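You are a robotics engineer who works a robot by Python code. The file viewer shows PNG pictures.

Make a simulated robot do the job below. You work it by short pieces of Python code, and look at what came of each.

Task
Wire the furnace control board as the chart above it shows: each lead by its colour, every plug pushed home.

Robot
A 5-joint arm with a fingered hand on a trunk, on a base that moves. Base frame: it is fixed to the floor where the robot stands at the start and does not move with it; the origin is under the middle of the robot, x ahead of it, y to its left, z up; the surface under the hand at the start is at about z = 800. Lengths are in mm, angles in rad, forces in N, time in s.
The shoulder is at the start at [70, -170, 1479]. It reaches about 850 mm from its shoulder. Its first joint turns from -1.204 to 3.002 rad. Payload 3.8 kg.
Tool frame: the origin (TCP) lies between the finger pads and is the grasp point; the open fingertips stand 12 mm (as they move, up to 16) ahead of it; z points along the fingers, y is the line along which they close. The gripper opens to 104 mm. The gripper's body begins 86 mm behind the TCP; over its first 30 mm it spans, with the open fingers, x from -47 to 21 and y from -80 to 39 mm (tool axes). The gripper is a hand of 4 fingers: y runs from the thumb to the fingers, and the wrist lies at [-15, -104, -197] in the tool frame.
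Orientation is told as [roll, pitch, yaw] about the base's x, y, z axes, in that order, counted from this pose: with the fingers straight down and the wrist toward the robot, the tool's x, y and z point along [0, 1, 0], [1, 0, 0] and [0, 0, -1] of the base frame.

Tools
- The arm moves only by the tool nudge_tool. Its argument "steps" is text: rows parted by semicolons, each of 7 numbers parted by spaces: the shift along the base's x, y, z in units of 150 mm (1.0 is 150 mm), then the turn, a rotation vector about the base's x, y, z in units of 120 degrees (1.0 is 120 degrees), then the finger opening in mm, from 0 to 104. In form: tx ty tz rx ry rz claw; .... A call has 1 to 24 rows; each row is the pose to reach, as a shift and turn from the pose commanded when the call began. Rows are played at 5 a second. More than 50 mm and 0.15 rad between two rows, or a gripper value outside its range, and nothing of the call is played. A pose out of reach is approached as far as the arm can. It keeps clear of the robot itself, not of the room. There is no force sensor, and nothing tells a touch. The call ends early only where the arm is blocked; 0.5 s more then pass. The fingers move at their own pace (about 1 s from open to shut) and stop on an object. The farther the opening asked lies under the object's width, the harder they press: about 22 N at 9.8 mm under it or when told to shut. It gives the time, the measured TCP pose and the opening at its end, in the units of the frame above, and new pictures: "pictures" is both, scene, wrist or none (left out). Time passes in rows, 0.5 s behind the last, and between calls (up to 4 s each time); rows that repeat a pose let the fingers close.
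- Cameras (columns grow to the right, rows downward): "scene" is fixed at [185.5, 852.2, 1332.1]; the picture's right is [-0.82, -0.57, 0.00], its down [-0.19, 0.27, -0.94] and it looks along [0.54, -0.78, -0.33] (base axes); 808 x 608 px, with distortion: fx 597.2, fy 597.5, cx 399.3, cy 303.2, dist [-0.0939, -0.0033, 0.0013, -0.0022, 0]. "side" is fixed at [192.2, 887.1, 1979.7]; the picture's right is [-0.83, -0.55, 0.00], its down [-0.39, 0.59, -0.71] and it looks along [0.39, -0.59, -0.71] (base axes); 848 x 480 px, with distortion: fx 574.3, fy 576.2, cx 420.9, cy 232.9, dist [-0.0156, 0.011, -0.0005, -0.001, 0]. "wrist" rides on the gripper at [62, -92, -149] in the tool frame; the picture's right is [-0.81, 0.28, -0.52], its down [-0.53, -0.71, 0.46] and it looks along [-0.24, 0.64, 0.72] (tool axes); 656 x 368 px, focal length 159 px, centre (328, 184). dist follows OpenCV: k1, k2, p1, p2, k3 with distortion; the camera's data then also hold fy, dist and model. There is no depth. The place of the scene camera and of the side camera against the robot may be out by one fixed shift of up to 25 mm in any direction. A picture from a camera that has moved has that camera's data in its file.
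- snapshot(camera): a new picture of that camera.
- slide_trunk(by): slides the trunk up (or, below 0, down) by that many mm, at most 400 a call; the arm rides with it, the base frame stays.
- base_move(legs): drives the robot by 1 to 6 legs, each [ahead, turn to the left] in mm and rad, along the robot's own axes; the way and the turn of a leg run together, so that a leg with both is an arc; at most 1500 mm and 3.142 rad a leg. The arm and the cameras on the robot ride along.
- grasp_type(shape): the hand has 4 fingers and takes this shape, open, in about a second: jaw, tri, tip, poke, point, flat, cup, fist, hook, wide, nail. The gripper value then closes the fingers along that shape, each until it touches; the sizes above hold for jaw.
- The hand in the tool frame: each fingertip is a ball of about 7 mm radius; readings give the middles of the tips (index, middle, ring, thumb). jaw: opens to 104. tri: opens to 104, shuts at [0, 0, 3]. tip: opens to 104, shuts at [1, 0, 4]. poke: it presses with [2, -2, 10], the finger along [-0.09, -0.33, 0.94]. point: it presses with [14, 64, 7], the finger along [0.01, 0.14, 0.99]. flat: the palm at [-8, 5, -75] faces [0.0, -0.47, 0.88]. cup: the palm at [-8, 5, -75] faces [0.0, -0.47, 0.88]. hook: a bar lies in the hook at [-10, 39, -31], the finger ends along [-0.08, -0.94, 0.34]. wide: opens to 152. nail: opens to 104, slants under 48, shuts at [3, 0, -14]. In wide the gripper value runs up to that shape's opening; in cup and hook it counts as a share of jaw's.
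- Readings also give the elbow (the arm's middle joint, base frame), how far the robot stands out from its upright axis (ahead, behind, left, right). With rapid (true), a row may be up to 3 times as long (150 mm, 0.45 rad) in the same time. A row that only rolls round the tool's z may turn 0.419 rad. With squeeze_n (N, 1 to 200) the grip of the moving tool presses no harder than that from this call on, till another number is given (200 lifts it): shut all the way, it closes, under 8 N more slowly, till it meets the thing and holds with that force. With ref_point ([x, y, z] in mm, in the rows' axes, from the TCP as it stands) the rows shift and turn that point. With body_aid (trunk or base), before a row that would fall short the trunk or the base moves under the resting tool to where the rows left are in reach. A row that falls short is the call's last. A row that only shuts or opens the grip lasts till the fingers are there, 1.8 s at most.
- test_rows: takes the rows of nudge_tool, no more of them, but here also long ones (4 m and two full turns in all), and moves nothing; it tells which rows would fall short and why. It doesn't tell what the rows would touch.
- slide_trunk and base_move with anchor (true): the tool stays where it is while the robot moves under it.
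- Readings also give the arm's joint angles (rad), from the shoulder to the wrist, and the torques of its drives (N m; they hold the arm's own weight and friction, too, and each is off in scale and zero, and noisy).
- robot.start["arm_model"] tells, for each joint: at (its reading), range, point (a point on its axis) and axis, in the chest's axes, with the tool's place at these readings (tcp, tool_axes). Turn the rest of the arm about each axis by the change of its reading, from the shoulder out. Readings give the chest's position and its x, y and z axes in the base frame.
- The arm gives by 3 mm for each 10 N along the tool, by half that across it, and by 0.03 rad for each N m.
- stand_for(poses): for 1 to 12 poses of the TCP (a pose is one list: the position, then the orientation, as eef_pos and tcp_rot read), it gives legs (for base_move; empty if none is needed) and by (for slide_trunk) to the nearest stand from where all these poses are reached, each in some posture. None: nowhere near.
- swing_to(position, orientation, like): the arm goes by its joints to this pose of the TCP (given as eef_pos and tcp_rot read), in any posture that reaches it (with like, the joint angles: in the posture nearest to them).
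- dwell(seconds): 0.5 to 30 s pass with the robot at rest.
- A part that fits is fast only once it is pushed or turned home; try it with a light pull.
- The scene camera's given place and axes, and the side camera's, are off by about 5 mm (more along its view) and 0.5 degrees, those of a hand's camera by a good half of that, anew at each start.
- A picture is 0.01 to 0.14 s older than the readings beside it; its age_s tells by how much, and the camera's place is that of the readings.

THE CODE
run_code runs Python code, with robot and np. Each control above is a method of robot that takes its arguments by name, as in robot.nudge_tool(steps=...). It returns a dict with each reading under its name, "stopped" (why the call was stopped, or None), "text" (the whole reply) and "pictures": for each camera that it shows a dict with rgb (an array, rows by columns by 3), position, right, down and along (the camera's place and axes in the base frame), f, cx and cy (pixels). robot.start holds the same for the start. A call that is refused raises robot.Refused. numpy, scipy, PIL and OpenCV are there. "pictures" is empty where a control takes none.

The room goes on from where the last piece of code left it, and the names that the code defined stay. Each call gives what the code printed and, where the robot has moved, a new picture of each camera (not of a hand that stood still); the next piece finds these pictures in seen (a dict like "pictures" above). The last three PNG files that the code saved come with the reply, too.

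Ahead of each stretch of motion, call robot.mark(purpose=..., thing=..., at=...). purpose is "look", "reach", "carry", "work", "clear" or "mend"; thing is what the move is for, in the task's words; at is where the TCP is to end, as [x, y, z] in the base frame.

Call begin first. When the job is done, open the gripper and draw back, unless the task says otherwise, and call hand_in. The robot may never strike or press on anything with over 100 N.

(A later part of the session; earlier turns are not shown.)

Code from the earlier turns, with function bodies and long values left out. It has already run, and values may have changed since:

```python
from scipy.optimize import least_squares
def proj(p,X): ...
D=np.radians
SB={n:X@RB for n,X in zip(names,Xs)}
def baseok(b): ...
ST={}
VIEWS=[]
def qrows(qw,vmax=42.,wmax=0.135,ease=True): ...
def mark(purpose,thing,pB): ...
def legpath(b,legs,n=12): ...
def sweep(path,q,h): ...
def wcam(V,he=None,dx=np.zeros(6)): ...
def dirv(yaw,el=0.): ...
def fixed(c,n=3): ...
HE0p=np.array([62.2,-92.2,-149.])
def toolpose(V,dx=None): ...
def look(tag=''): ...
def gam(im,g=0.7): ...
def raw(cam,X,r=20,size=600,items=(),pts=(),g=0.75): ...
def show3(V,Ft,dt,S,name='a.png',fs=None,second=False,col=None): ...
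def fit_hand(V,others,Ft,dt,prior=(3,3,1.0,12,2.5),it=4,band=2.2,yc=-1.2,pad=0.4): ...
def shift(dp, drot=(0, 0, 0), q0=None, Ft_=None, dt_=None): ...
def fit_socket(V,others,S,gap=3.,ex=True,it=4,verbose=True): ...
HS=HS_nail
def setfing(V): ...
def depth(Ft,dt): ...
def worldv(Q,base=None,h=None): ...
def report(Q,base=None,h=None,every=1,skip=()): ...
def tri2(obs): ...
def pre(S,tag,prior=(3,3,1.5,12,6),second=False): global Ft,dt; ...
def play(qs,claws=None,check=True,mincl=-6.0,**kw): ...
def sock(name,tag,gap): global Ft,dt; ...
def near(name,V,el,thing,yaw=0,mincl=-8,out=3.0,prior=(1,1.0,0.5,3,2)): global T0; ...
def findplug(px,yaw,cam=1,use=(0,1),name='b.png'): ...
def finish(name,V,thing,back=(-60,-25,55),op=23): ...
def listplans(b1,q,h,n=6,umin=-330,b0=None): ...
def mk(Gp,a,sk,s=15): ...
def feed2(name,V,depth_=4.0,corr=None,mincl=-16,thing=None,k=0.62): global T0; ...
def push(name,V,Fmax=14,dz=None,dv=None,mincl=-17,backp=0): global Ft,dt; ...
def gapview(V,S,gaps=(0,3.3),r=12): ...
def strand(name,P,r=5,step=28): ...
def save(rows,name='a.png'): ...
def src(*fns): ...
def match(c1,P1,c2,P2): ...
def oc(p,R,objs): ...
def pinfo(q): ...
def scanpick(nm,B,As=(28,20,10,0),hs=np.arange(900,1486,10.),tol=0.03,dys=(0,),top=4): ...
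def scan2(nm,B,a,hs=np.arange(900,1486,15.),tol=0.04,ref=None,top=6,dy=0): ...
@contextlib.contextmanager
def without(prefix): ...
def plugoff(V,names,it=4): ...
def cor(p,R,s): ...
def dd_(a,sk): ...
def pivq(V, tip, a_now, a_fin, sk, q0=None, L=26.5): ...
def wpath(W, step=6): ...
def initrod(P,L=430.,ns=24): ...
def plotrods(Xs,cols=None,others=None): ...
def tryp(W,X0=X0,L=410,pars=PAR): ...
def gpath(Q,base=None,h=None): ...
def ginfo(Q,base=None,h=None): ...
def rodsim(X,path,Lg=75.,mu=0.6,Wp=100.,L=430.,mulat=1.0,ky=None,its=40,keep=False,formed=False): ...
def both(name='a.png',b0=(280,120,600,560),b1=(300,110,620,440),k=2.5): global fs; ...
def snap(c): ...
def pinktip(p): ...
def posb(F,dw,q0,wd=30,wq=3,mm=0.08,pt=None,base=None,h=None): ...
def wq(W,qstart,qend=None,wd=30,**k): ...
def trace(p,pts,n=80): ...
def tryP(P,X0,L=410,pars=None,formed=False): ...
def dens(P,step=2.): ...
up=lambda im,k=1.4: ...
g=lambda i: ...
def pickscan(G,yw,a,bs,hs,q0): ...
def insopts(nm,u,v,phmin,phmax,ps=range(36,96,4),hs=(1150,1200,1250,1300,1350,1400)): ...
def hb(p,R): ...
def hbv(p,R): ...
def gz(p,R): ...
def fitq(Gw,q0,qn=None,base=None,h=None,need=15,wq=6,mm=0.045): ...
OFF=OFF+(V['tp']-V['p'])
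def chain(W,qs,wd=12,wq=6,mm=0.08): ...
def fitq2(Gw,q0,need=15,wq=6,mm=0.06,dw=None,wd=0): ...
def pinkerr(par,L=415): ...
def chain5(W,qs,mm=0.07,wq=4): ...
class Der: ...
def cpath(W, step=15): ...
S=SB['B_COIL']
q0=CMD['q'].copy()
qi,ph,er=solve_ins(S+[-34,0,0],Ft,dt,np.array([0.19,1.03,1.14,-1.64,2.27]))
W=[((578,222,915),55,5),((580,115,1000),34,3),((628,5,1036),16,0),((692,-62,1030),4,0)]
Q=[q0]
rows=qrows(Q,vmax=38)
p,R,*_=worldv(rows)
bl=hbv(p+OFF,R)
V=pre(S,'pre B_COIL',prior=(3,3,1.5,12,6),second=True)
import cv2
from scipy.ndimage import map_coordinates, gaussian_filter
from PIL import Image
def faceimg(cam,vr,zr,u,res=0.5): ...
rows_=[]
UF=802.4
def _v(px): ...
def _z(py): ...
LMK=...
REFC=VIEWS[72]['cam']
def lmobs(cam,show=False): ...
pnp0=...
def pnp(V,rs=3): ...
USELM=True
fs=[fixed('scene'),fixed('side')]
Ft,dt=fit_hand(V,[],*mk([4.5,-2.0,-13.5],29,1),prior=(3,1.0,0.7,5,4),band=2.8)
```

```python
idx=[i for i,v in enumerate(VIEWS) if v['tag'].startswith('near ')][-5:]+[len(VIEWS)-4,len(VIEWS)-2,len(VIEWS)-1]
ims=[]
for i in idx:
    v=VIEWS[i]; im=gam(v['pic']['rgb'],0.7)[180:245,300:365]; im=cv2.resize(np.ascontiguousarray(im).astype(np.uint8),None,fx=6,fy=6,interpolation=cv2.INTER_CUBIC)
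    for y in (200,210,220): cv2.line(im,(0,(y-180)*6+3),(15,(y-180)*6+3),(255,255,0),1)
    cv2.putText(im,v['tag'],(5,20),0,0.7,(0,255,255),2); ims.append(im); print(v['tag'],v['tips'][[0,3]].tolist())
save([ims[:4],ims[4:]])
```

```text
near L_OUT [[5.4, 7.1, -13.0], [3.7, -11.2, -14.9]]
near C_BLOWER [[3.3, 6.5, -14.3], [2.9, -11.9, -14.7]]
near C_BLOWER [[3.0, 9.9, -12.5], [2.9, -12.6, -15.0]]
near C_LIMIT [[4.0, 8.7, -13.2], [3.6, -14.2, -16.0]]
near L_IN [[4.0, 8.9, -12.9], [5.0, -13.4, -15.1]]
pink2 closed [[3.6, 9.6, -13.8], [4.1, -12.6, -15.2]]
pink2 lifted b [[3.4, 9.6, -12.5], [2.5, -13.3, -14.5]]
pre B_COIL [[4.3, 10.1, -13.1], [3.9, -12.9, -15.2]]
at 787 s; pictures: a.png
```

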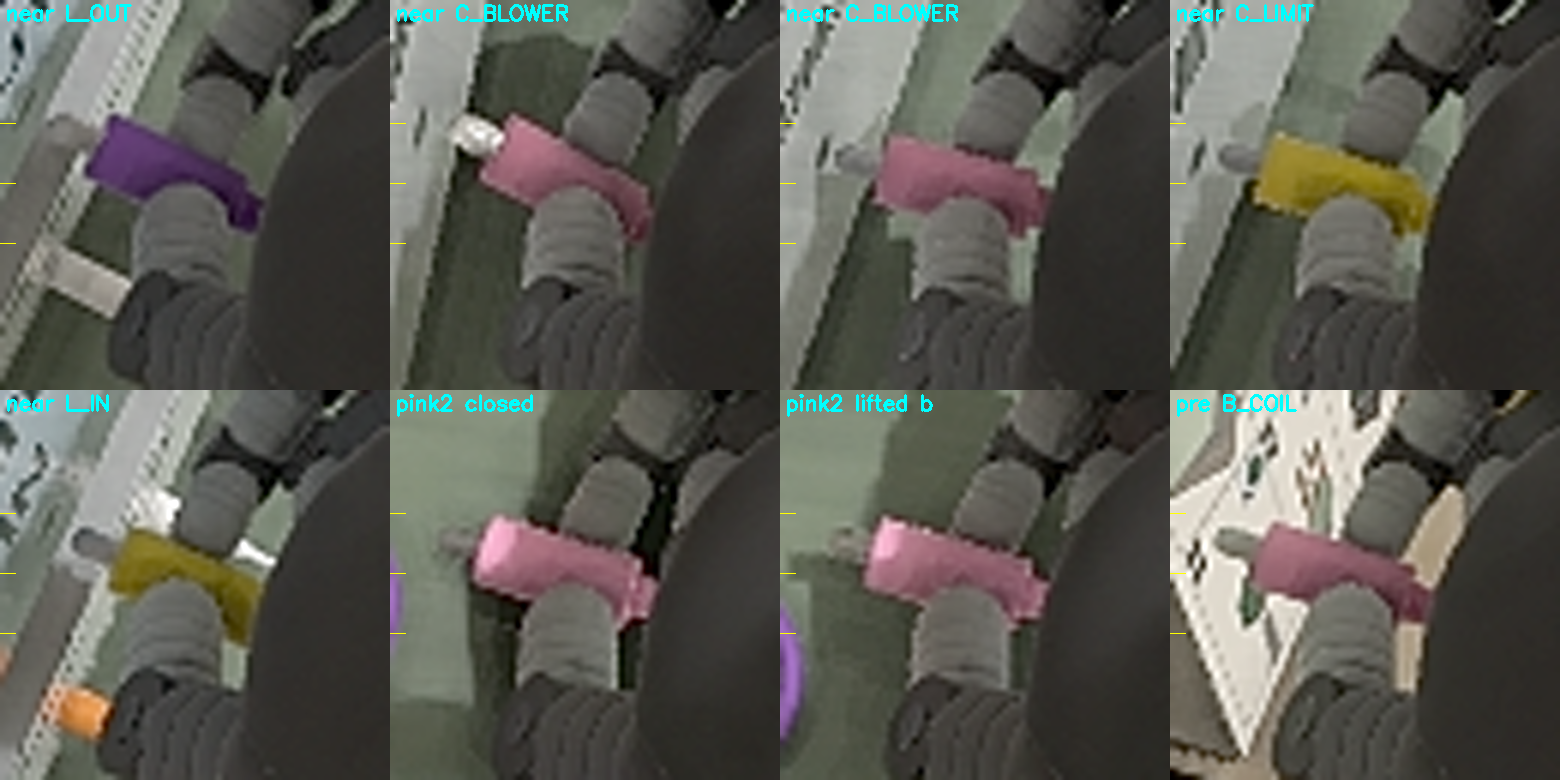

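```python
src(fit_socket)
sv=(Ft.copy(),dt.copy())
for i,v in enumerate(VIEWS):
    if i>150 and (v['tag'].startswith('feed ') or v['tag'].startswith('push ')) and 'dw' in v:
        print(i,v['tag'],'gap %.1f'%v['gap'],'s=-15',(v['tR'].T@(v['Fw']-15*v['dw']-v['tp'])).round(1),(v['tR'].T@v['dw']).round(2),'tips',v['tips'][[0,3]].mean(0).round(1),'f',np.round(v['f'],0))
```

```text
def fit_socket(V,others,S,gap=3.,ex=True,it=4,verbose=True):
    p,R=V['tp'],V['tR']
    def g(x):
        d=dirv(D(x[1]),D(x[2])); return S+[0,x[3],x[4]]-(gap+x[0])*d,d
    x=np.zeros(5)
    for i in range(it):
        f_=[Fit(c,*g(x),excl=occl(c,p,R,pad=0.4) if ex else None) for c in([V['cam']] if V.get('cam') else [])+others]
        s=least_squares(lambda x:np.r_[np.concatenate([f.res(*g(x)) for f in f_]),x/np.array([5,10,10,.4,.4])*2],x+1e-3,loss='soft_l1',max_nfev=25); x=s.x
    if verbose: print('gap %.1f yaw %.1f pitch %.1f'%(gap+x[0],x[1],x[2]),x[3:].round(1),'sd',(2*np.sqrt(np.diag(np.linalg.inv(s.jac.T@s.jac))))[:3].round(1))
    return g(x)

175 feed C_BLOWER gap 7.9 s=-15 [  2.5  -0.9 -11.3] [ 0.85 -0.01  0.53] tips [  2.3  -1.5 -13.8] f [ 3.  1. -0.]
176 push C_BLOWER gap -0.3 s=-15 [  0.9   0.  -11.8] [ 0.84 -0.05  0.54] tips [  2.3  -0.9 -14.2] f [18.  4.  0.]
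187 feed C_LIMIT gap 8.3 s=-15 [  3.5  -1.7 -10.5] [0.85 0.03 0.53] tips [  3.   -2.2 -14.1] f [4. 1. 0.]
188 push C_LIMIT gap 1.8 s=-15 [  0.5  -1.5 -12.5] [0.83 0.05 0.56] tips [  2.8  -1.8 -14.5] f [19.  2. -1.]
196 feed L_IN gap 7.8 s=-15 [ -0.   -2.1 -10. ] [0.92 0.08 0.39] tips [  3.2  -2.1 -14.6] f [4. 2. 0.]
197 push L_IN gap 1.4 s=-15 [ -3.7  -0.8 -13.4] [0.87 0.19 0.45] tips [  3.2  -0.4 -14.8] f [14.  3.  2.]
at 787 s; pictures: none, as the robot has not moved
```

```python
Ft,dt=sv; ray=(Ft-10*dt-HE0p); ray/=np.linalg.norm(ray); Ft=Ft-1.3*ray; print(depth(Ft,dt))
def pre(S,tag,prior=(3,3,1.5,12,6),second=False,cams=None):
    global Ft,dt
    V=look(tag); setfing(V); fs=[fixed('scene'),fixed('side')]; cams=PRECAMS if cams is None else cams
    Ft,dt=fit_hand(V,[fs[i] for i in cams],Ft,dt,prior=prior); print(depth(Ft,dt)); show3(V,Ft,dt,S,fs=fs,second=second); return V
PRECAMS=(0,)
V=near('B_COIL',V,1,'second pink plug into COIL',out=3.5,prior=(1,0.4,0.5,3,2))
```

```text
pinch at s=-18.2, plug axis 3.6 mm beyond the tips
[ 0.19  1.05  1.12 -1.55  2.22] ((23.7, 0, 'upper'), 268)
t 788.5 stop None | tcp [ 774.8  -84.9 1004.8] meas-cmd [-0.6 -0.8 -0.4] [-0.002  0.002 -0.002] open 6.1 | base [-55.2  70.7  55.2] h 1323.5 | q [ 0.192  1.052  1.122 -1.555  2.224] dq [-0.     0.001 -0.001 -0.003 -0.001]
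landmarks 5 res [0.05 0.06 0.05 0.07 0.18]
view 0 holes rms 0.09 dx [ 0.208 -1.526 -0.875  0.001  0.     0.001] tcp [ 774.5  -85.1 1004.4] vs reading [-0.2 -0.2 -0.4]
in hand: moved [-0.1  0.4 -0.2 -3.9 -1.8] sd [0.3 0.8 0.5 2.4 1.5] | s=-15 pt [ 4.8 -1.9 -9. ] tilt 26.7 skew 2.7
pinch at s=-17.9, plug axis 4.2 mm beyond the tips
pin tip - hole [-3.61  1.65  2.26] dir [0.996 0.047 0.075] tips [[4.3, 10.1, -13.1], [3.9, -12.9, -15.2]] torque [ 5.13 19.86  2.29  0.08  0.05]
holes []
at 789 s; pictures: scene, wrist, side, a.png
```

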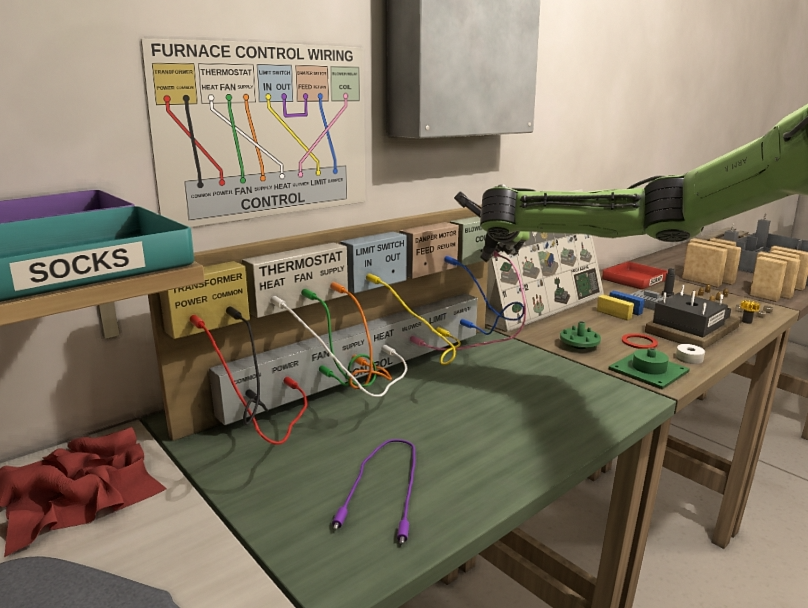

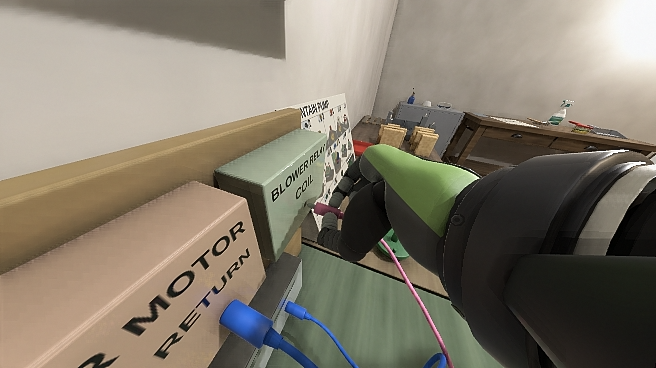

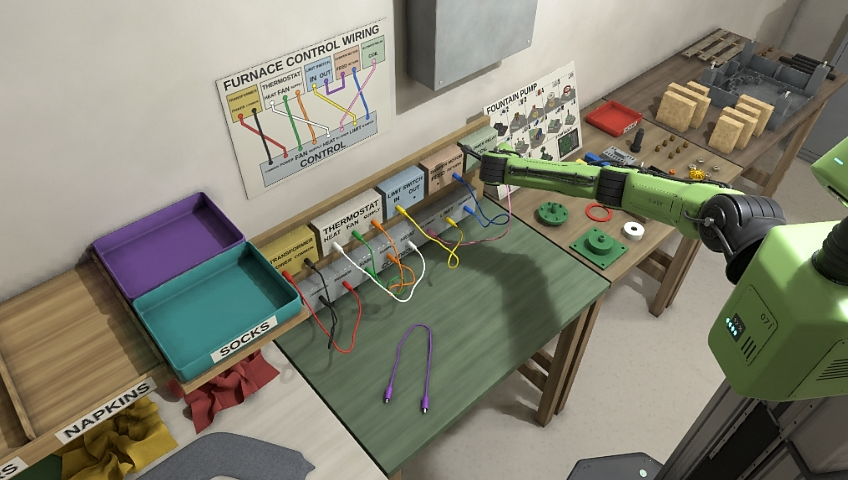

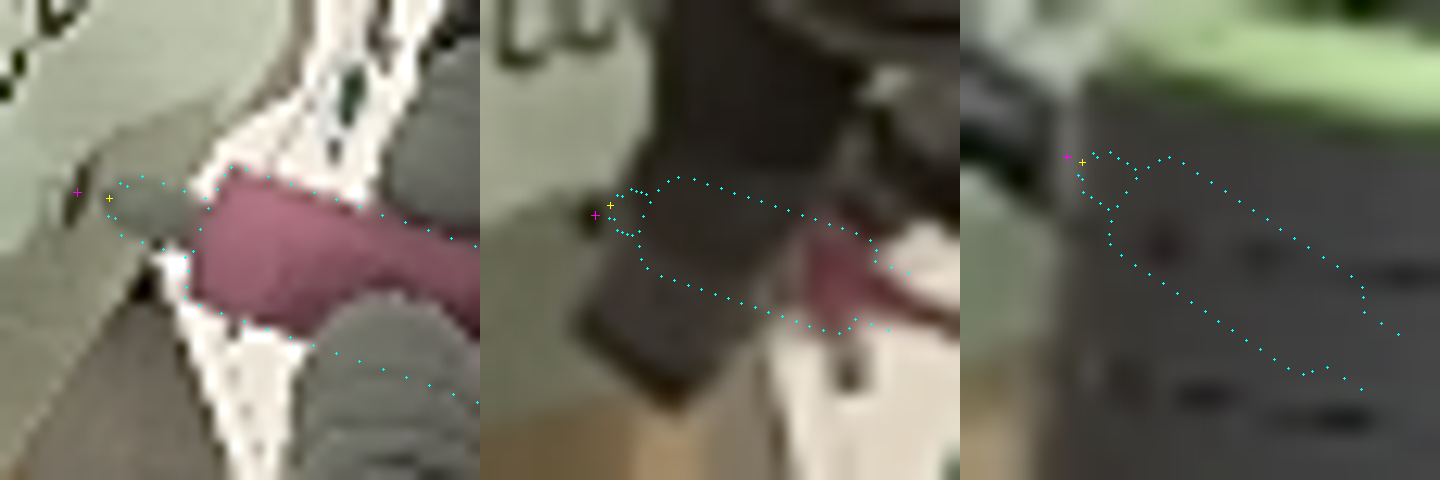

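```python
cur=(Ft.copy(),dt.copy()); fs=[fixed('scene',5),fixed('side')]
tips_=[]
for a_,pr_,cams in ((30,(1,0.3,0.5,0.5,4),[]),(30,(1,1.5,0.5,0.5,4),[fs[0]]),(28,(1,0.3,0.5,0.5,4),[]),(32,(1,0.3,0.5,0.5,4),[])):
    F_,d_=fit_hand(V,cams,*mk([5.0,-1.6,-9.6],a_,4),prior=pr_,yc=-1.4)
    e=V['tp']+V['tR']@(F_+10*d_)-S; print('   tip-hole',e.round(2),'dir',(V['tR']@d_).round(3),depth(F_,d_)); tips_.append(e)
```

```text
in hand: moved [ 0.2  0.1 -0.6 -0.   0.7] sd [0.2 0.4 0.3 0.5 0.5] | s=-15 pt [ 5.2 -2.1 -9.3] tilt 30.0 skew 4.7
   tip-hole [-3.38  0.87  1.48] dir [1.    0.    0.028] pinch at s=-18.3, plug axis 3.6 mm beyond the tips
in hand: moved [ 0.4  1.2  0.1 -0.1  0.6] sd [0.2 0.7 0.4 0.5 0.5] | s=-15 pt [ 4.8 -1.5 -8.3] tilt 29.9 skew 4.6
   tip-hole [-3.16  0.02  0.58] dir [1.    0.002 0.029] pinch at s=-18.5, plug axis 4.7 mm beyond the tips
in hand: moved [ 0.2  0.1 -0.6 -0.  -0.4] sd [0.2 0.4 0.2 0.5 0.5] | s=-15 pt [ 5.1 -2.2 -9.4] tilt 28.0 skew 3.6
   tip-hole [-3.49  1.53  2.21] dir [0.998 0.026 0.057] pinch at s=-18.1, plug axis 3.7 mm beyond the tips
in hand: moved [ 1.7 -0.1 -0.6  0.1  2. ] sd [0.2 0.3 0.2 0.6 0.6] | s=-15 pt [ 6.5 -2.1 -8.8] tilt 32.1 skew 6.0
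   tip-hole [-1.97  0.21  0.85] dir [ 1.    -0.031 -0.002] pinch at s=-19.8, plug axis 3.3 mm beyond the tips
at 789 s; pictures: none, as the robot has not moved
```

```python
Ft,dt=fit_hand(V,[],*mk([5.0,-1.6,-9.3],30,4),prior=(1,0.3,0.5,0.5,4),yc=-1.4)
V=feed2('B_COIL',V,corr=(3.3,-0.6,-1.15))
```

```text
in hand: moved [ 0.1  0.1 -0.4 -0.1  0.6] sd [0.2 0.4 0.2 0.5 0.5] | s=-15 pt [ 5.1 -2.  -9.1] tilt 29.9 skew 4.6
t 789.8 stop None | tcp [ 781.5  -87.4 1003.7] meas-cmd [-2.1 -2.9 -1.6] [-0.008 -0.001 -0.004] open 6.3 | base [-55.7  70.7  55.2] h 1323.5 | q [ 0.223  1.047  1.077 -1.52   2.213] dq [-0.012  0.002  0.006 -0.007  0.008]
landmarks 4 res [0.04 0.04 0.04 0.04]
view 0 holes rms 0.04 dx [ 0.428 -0.067  0.11  -0.    -0.     0.001] tcp [ 781.2  -86.7 1004. ] vs reading [-0.3  0.7  0.3]
gap 7.5 yaw 3.8 pitch 0.8 [-0. -0.] sd [0.2 1.1 1. ]
camera to face 52 in tool [ 4.1 -1.8 -8.9] [0.87 0.01 0.5 ]
force [3.4 0.7 0.7] [[3.2, 8.9, -12.8], [3.4, -12.6, -14.8]]
at 790 s; pictures: scene, wrist, side, a.png
```

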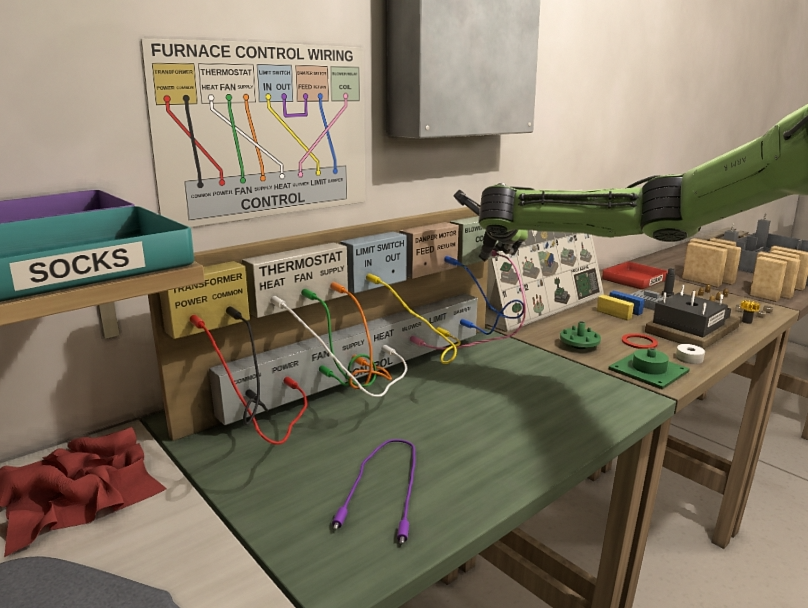

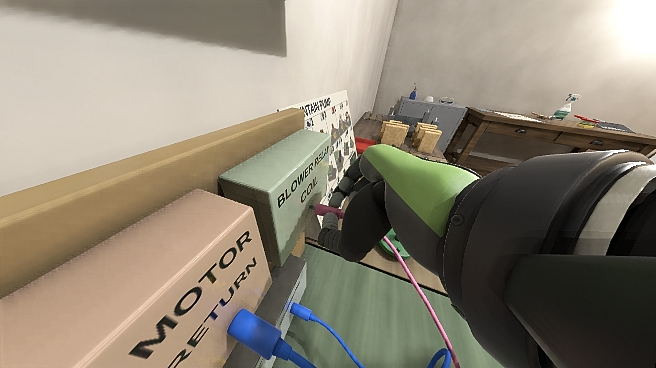

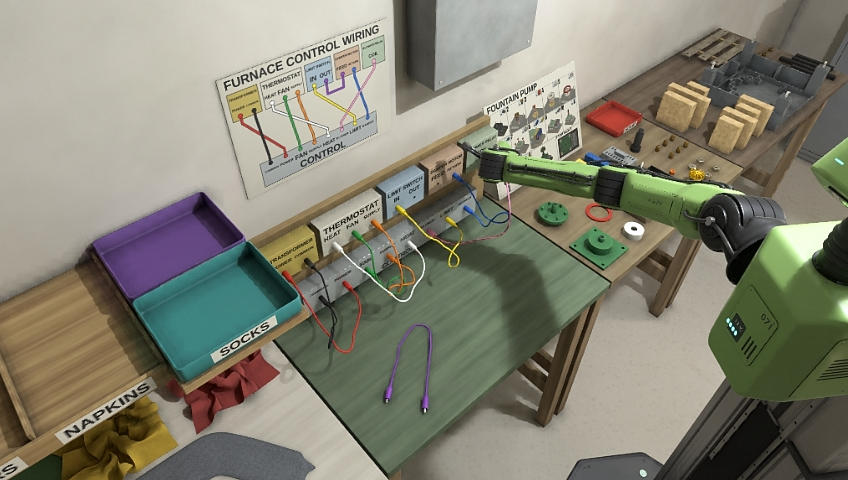

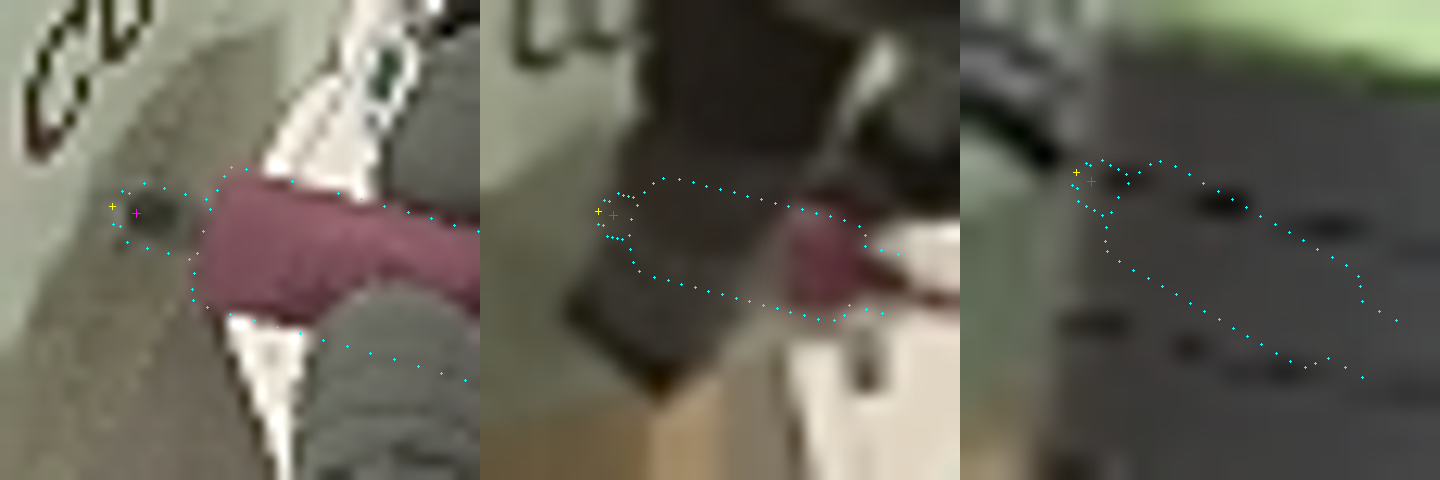

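```python
V=push('B_COIL',V,Fmax=14,dz=1.8)
im=np.array(Image.open('a.png'))[...,:3]; save([[im[:,:960],gapview(V,S)]])
```

```text
push [13.3  1.3  1.8]
t 790.9 stop None | tcp [ 790.   -84.7 1007.6] meas-cmd [-5.4 -0.9 -1. ] [-0.012  0.007 -0.01 ] open 5.3 | base [-58.   69.9  55.2] h 1322.9 | q [ 0.298  1.037  1.002 -1.478  2.175] dq [-0.015  0.002  0.014 -0.02   0.008]
landmarks 3 res [0.07 0.03 0.07]
view 0 holes rms 0.06 dx [-0.617 -0.54  -0.551 -0.     0.     0.001] tcp [ 789.5  -85.3 1007.1] vs reading [-0.5 -0.5 -0.5]
gap 2.1 yaw 6.8 pitch -3.5 [-0.1  0.2] sd [0.4 1.4 1.3]
camera to face 42 in tool [ 0.5 -0.7 -8.7] [ 0.83 -0.06  0.55]
force [19.7  0.6  2.1] [[3.2, 8.9, -12.8], [-0.5, -12.3, -16.0]]
at 791 s; pictures: scene, wrist, side, a.png
```

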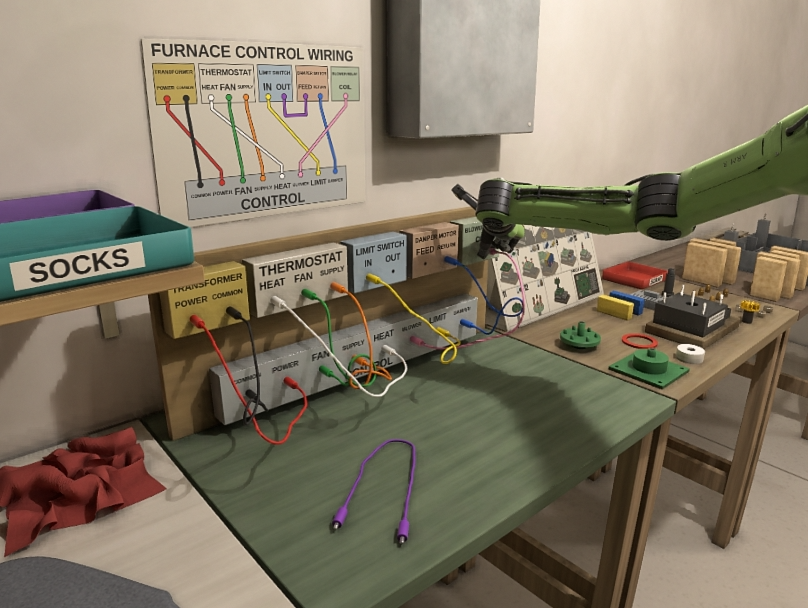

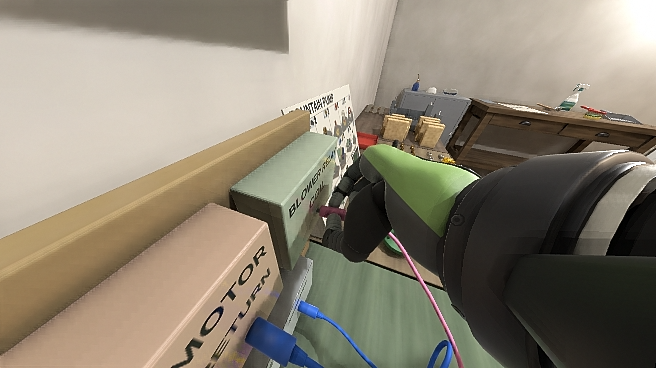

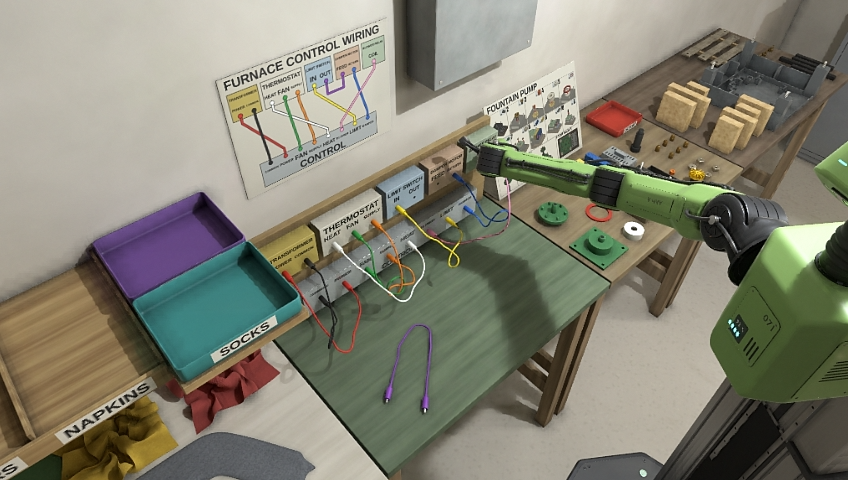

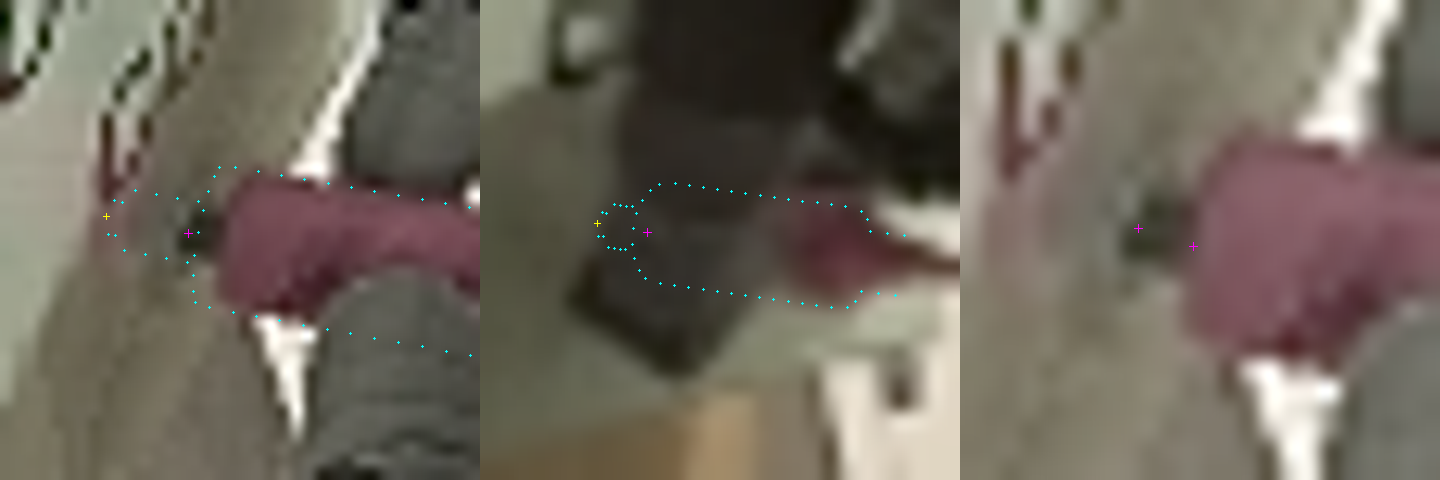

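```python
fs=[fixed('scene',5),fixed('side',3)]
Fw,dw=fit_socket(V,[],S,4.5); Fw2,dw2=fit_socket(V,[fs[0]],S,4.5)
print('in tool',(V['tR'].T@(Fw-15*dw-V['tp'])).round(1),(V['tR'].T@dw).round(2))
T=V['tp']+V['tips'][[0,3]]@V['tR'].T; print('tips-S',(T-S).round(1),'tool x',V['tR'][:,0].round(2),'y',V['tR'][:,1].round(2),'z',V['tR'][:,2].round(2))
c_=V['tp']+HS[:,:3]@V['tR'].T; k=np.argsort(S[0]-c_[:,0]-HS[:,3])[:5]; print([(int(i),HS[i].round().tolist(),(c_[i]-S).round().tolist(),round(float(S[0]-c_[i,0]-HS[i,3]),1)) for i in k])
save([[raw(V['cam'],Fw-8*dw,r=45,size=720,items=[(Fw,dw)],g=0.6),raw(fs[0],Fw-10*dw+[0,0,15],r=32,size=720,items=[(Fw,dw)],g=0.5)]])
```

```text
gap 5.1 yaw 1.1 pitch -8.6 [-0.3  0.2] sd [0.3 2.8 2.9]
gap 4.7 yaw 4.3 pitch -4.4 [-0.1  0.5] sd [0.2 1.3 1.3]
in tool [ -0.8  -1.9 -12.1] [0.77 0.02 0.64]
tips-S [[-16.1 -10.6   7.7]
 [-22.3  10.    4.7]] tool x [0.85 0.15 0.5 ] y [ 0.07 -0.98  0.18] z [ 0.52 -0.12 -0.85]
[(0, [4.0, 33.0, -20.0, 8.0], [-17.0, -33.0, 19.0], 9.5), (1, [6.0, 38.0, -32.0, 8.0], [-22.0, -36.0, 31.0], 13.6), (2, [9.0, 42.0, -44.0, 9.0], [-25.0, -38.0, 43.0], 16.0), (5, [1.0, -37.0, -22.0, 8.0], [-26.0, 35.0, 6.0], 17.4), (30, [66.0, -101.0, -159.0, 23.0], [-46.0, 124.0, 143.0], 22.7)]
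at 791 s; pictures: a.png
```

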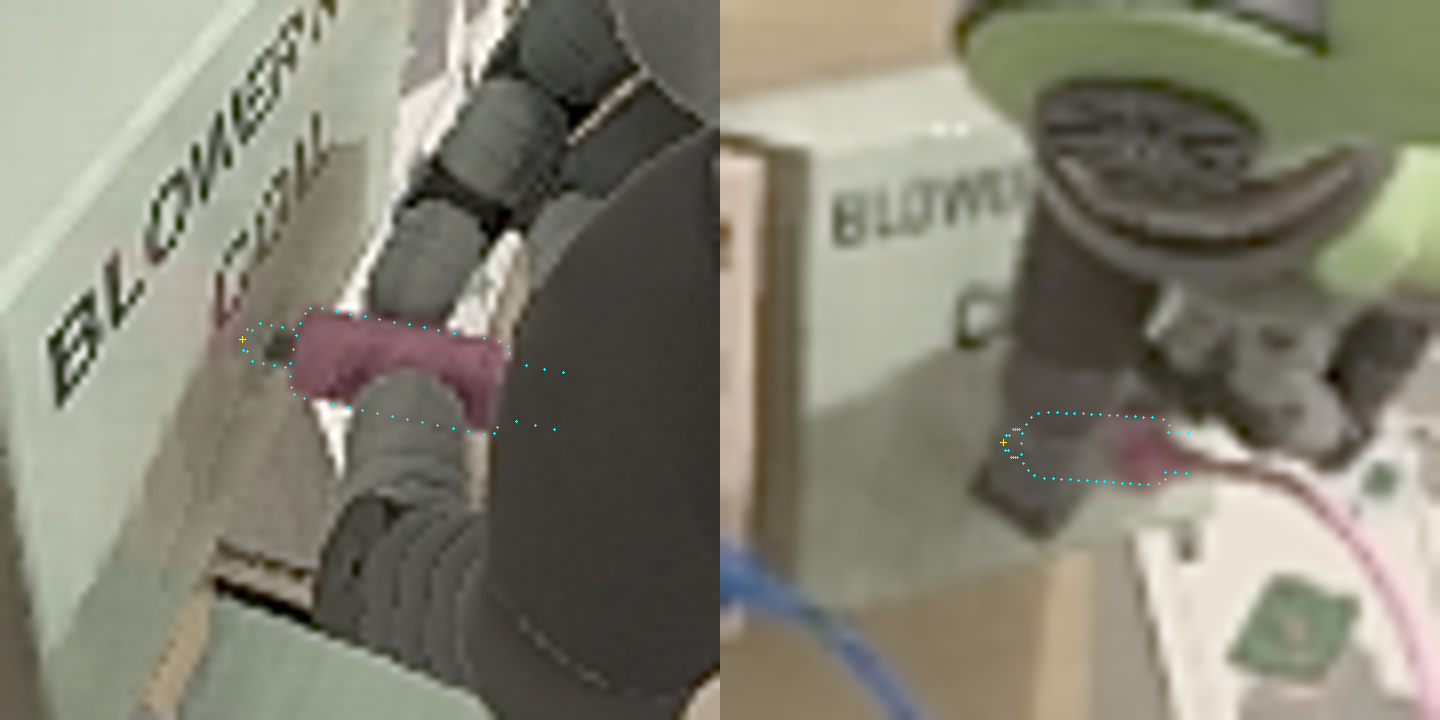

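```python
Ft,dt=V['tR'].T@(Fw2-V['tp']),V['tR'].T@dw2
play([shift(np.array([0.6,0.7,-1.5])),shift(np.array([2.2,1.1,-2.0])),shift(np.array([3.0,1.2,-2.0]))],mincl=-17,squeeze_n=200)
V=sock('B_COIL','more',0.8)
im=np.array(Image.open('a.png'))[...,:3]; save([[im[:,:960],gapview(V,S)]])
```

```text
t 791.7 stop None | tcp [ 795.3  -85.3 1006.3] meas-cmd [-3.5 -3.   0.1] [-0.008  0.005 -0.006] open 5.4 | base [-57.5  69.6  55.2] h 1322.9 | q [ 0.323  1.031  0.97  -1.452  2.164] dq [-0.012  0.002  0.008 -0.012  0.004]
landmarks 2 res [0.04 0.05]
view 0 holes rms 0.04 dx [ 0.02   0.402 -0.454  0.    -0.     0.   ] tcp [ 794.3  -84.2 1005.9] vs reading [-1.   1.1 -0.4]
gap 1.2 yaw -1.8 pitch -2.3 [-1.6  0.1] sd [0.3 1.4 1.3]
camera to face 37 in tool [ -2.5  -0.9 -11.6] [0.83 0.09 0.55]
force [12.7  4.3 -1.4] [[2.6, 10.0, -12.7], [0.4, -12.0, -16.0]]
at 792 s; pictures: scene, wrist, side, a.png
```

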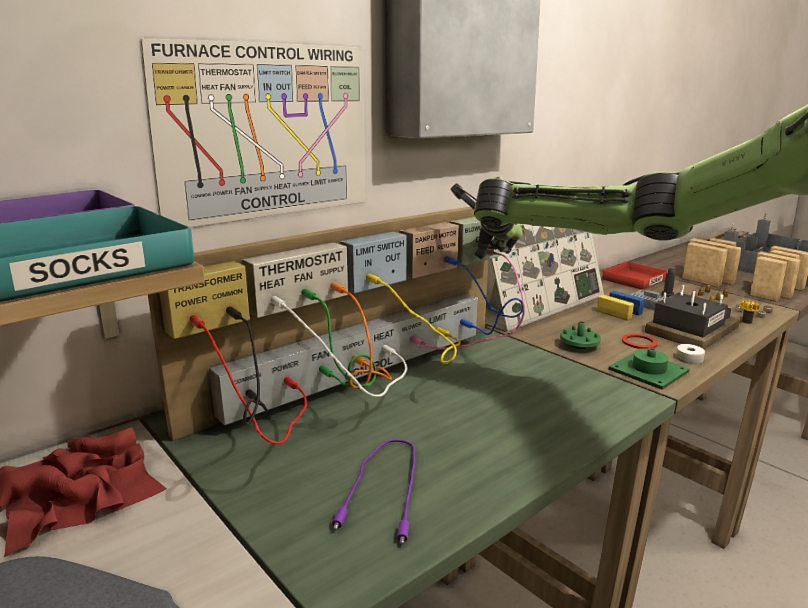

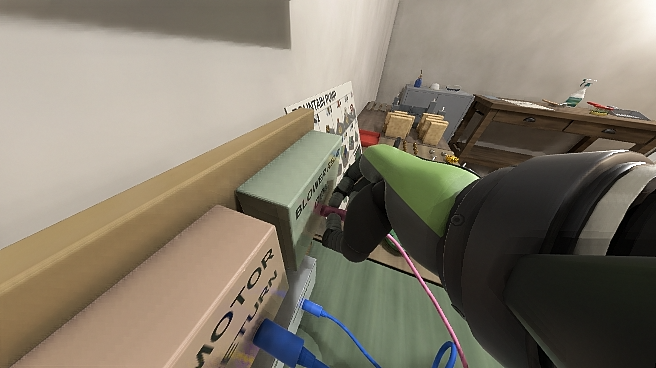

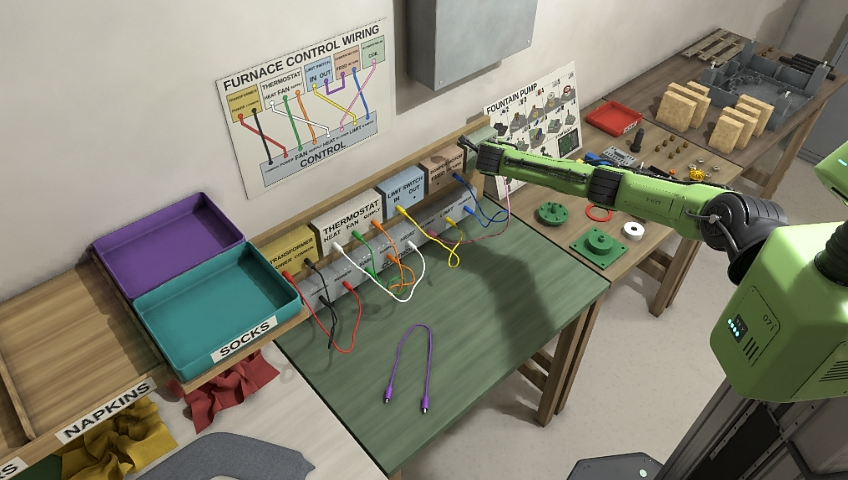

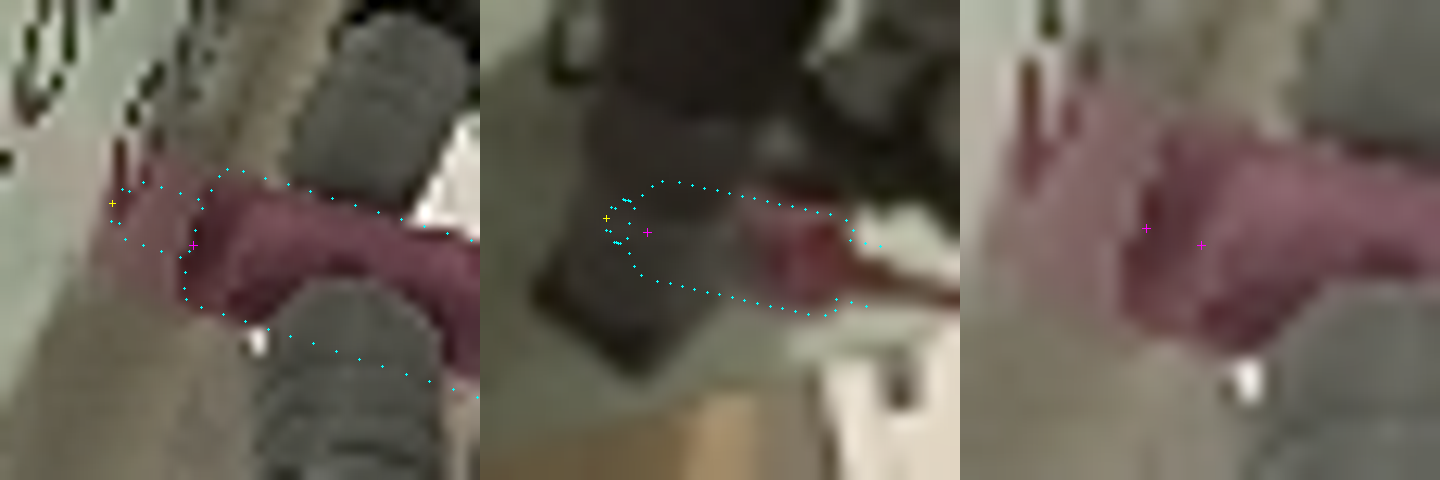

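```python
V=finish('B_COIL',V,'second pink plug',back=(-65,0,62))
```

```text
t 792.8 stop None | tcp [ 793.   -85.3 1003.9] meas-cmd [ 1.4 -2.6  0.3] [-0.004  0.001 -0.009] open 5.4 | base [-55.4  70.2  55.2] h 1324.4 | q [ 0.284  1.038  1.011 -1.478  2.183] dq [ 0.001  0.004 -0.004 -0.003 -0.001]
landmarks 2 res [0.05 0.06]
view 0 holes rms 0.06 dx [ 0.225 -0.451  0.621  0.    -0.    -0.   ] tcp [ 791.6  -84.5 1004.1] vs reading [-1.4  0.8  0.2]
gap 0.9 yaw -2.1 pitch 3.5 [-1.   0.4] sd [0.4 2.  2.1]
pull force [-3.6  1.7 -1.9]
t 795.4 stop None | tcp [ 726.2  -85.3 1067. ] meas-cmd [-0.2 -1.   1.5] [-0.007  0.001 -0.006] open 23.8 | base [-55.4  71.4  55.2] h 1323.5 | q [-0.028  1.183  1.47  -1.869  2.229] dq [-0.003  0.003  0.005 -0.011  0.001]
landmarks 6 res [0.03 0.04 0.08 0.02 0.05 0.08]
view 0 holes rms 0.05 dx [ 0.635 -0.204 -1.205  0.     0.     0.001] tcp [ 725.4  -85.7 1066.3] vs reading [-0.9 -0.3 -0.7]
gap 0.4 yaw 0.3 pitch 3.4 [-0.2  0.2] sd [0.3 1.4 1.4]
camera to face 109 in tool [ 30.4 -23.   72.3] [0.87 0.11 0.47]
at 795 s; pictures: scene, wrist, side, a.png
```

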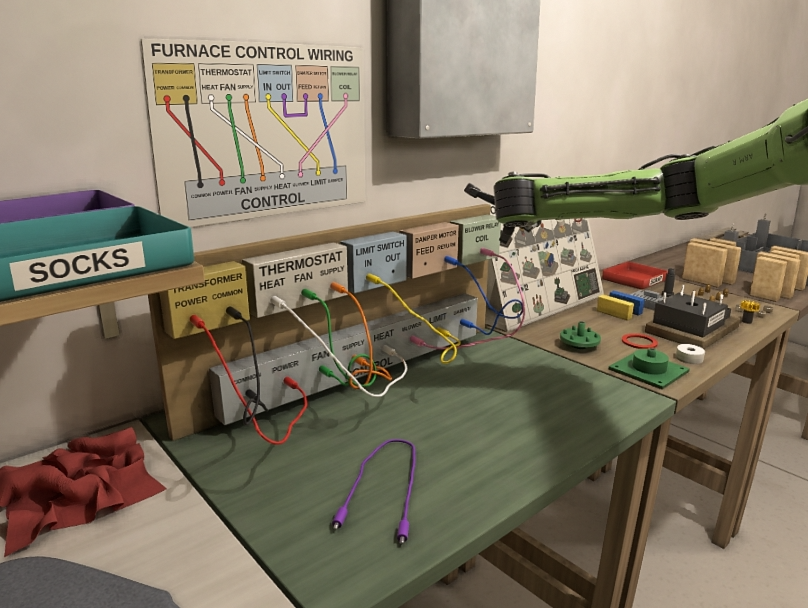

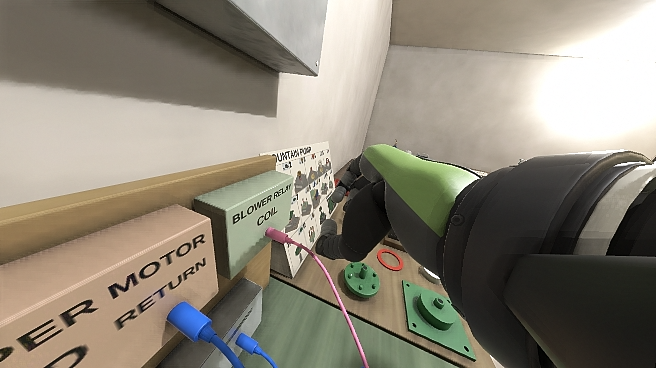

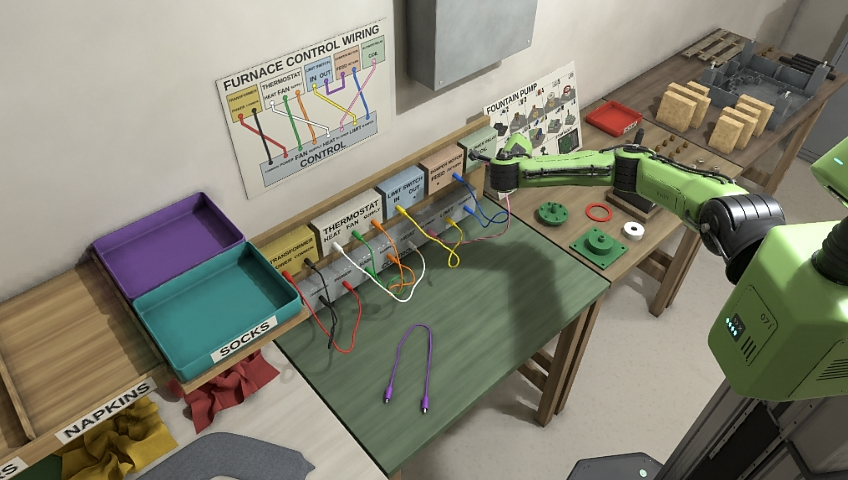

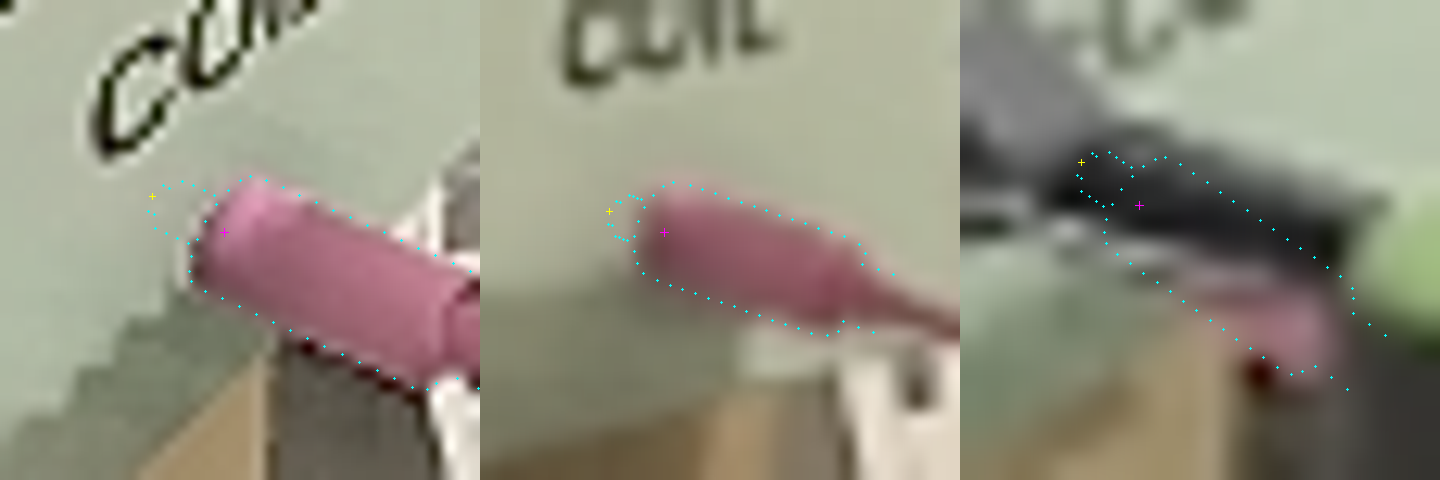

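```python
both(b0=(380,220,580,420),b1=(390,150,550,310),k=4)
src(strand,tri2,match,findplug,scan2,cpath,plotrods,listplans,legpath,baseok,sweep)
import inspect
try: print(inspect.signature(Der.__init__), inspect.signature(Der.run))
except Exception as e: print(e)
```

```text
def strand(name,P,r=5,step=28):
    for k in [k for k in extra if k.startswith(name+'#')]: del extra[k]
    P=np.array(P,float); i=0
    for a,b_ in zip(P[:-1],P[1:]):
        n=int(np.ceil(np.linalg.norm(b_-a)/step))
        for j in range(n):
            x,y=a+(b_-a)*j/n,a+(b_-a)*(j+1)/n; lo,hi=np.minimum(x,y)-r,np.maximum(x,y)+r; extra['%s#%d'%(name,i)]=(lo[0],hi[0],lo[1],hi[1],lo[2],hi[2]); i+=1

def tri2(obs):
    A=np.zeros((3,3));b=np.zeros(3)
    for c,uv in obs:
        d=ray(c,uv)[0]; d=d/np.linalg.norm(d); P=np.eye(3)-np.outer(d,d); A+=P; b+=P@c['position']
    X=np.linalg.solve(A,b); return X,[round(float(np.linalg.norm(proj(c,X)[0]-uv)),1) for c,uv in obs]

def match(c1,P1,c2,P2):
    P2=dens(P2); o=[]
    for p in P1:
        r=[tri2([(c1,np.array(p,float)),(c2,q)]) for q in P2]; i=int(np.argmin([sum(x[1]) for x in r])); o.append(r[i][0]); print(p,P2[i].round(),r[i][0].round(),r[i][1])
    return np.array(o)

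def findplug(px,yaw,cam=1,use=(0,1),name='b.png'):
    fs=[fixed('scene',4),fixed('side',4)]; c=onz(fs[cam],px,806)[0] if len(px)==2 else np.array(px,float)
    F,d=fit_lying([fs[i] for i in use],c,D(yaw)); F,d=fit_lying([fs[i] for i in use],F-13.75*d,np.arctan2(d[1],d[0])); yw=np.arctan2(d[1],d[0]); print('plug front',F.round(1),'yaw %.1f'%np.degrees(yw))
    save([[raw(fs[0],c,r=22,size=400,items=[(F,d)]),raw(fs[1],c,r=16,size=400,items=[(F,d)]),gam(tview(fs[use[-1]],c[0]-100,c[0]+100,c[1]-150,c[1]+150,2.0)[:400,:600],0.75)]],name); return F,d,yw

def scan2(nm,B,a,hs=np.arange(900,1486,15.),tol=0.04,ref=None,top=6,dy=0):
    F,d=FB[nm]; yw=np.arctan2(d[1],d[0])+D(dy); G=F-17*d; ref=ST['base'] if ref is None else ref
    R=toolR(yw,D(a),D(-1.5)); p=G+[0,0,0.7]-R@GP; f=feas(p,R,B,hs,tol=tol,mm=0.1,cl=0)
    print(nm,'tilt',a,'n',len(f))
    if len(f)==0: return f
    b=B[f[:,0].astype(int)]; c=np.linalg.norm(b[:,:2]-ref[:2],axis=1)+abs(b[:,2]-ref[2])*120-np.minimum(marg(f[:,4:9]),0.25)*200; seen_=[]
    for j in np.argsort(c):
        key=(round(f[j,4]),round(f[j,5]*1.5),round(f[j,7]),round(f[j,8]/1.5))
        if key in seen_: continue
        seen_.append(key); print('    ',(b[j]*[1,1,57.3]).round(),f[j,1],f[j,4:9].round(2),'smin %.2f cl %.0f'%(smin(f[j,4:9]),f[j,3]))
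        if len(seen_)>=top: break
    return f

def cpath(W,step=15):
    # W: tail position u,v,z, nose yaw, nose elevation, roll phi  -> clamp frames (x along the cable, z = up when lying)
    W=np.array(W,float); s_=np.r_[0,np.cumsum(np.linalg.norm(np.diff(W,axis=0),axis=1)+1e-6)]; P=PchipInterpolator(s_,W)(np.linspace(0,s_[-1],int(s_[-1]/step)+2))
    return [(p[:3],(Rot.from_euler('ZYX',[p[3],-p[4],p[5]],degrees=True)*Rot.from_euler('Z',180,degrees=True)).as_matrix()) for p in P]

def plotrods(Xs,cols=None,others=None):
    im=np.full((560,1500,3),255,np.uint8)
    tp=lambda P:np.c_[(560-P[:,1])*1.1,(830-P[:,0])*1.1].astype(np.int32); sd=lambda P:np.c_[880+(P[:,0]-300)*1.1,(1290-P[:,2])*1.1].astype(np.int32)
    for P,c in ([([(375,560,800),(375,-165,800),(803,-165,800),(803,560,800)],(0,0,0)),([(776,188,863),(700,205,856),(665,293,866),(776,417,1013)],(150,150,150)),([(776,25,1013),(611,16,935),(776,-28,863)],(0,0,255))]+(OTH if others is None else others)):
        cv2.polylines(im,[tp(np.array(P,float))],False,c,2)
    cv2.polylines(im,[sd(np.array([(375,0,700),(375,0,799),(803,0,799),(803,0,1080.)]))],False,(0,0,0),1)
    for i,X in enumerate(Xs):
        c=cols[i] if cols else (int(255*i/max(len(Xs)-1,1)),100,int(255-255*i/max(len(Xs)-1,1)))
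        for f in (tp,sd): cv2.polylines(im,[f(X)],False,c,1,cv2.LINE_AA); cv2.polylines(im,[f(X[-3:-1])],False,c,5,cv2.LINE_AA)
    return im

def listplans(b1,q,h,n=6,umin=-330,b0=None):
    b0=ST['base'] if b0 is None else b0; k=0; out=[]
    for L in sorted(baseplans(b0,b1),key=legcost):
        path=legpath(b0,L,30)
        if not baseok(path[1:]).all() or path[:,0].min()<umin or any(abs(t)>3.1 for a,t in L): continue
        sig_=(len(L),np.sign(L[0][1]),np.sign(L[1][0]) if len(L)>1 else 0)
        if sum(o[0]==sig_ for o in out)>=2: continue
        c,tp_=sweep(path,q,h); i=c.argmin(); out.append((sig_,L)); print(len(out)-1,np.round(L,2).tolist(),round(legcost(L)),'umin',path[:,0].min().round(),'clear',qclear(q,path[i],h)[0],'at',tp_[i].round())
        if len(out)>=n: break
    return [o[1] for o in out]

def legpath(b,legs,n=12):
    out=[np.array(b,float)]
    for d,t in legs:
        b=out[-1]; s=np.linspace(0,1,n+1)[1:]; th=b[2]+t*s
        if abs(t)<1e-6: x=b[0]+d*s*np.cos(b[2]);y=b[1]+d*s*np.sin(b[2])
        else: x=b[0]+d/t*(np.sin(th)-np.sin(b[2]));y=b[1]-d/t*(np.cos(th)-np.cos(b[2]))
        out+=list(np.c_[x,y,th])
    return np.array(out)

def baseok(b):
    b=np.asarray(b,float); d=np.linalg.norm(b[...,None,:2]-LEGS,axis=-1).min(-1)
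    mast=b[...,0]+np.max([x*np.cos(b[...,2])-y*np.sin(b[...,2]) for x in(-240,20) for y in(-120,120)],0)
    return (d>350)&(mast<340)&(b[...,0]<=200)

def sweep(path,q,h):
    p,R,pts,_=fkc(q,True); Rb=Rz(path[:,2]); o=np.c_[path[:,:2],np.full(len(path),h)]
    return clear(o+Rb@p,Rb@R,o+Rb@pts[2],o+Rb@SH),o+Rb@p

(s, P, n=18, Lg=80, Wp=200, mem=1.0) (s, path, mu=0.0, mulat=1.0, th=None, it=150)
at 795 s; pictures: a.png
```

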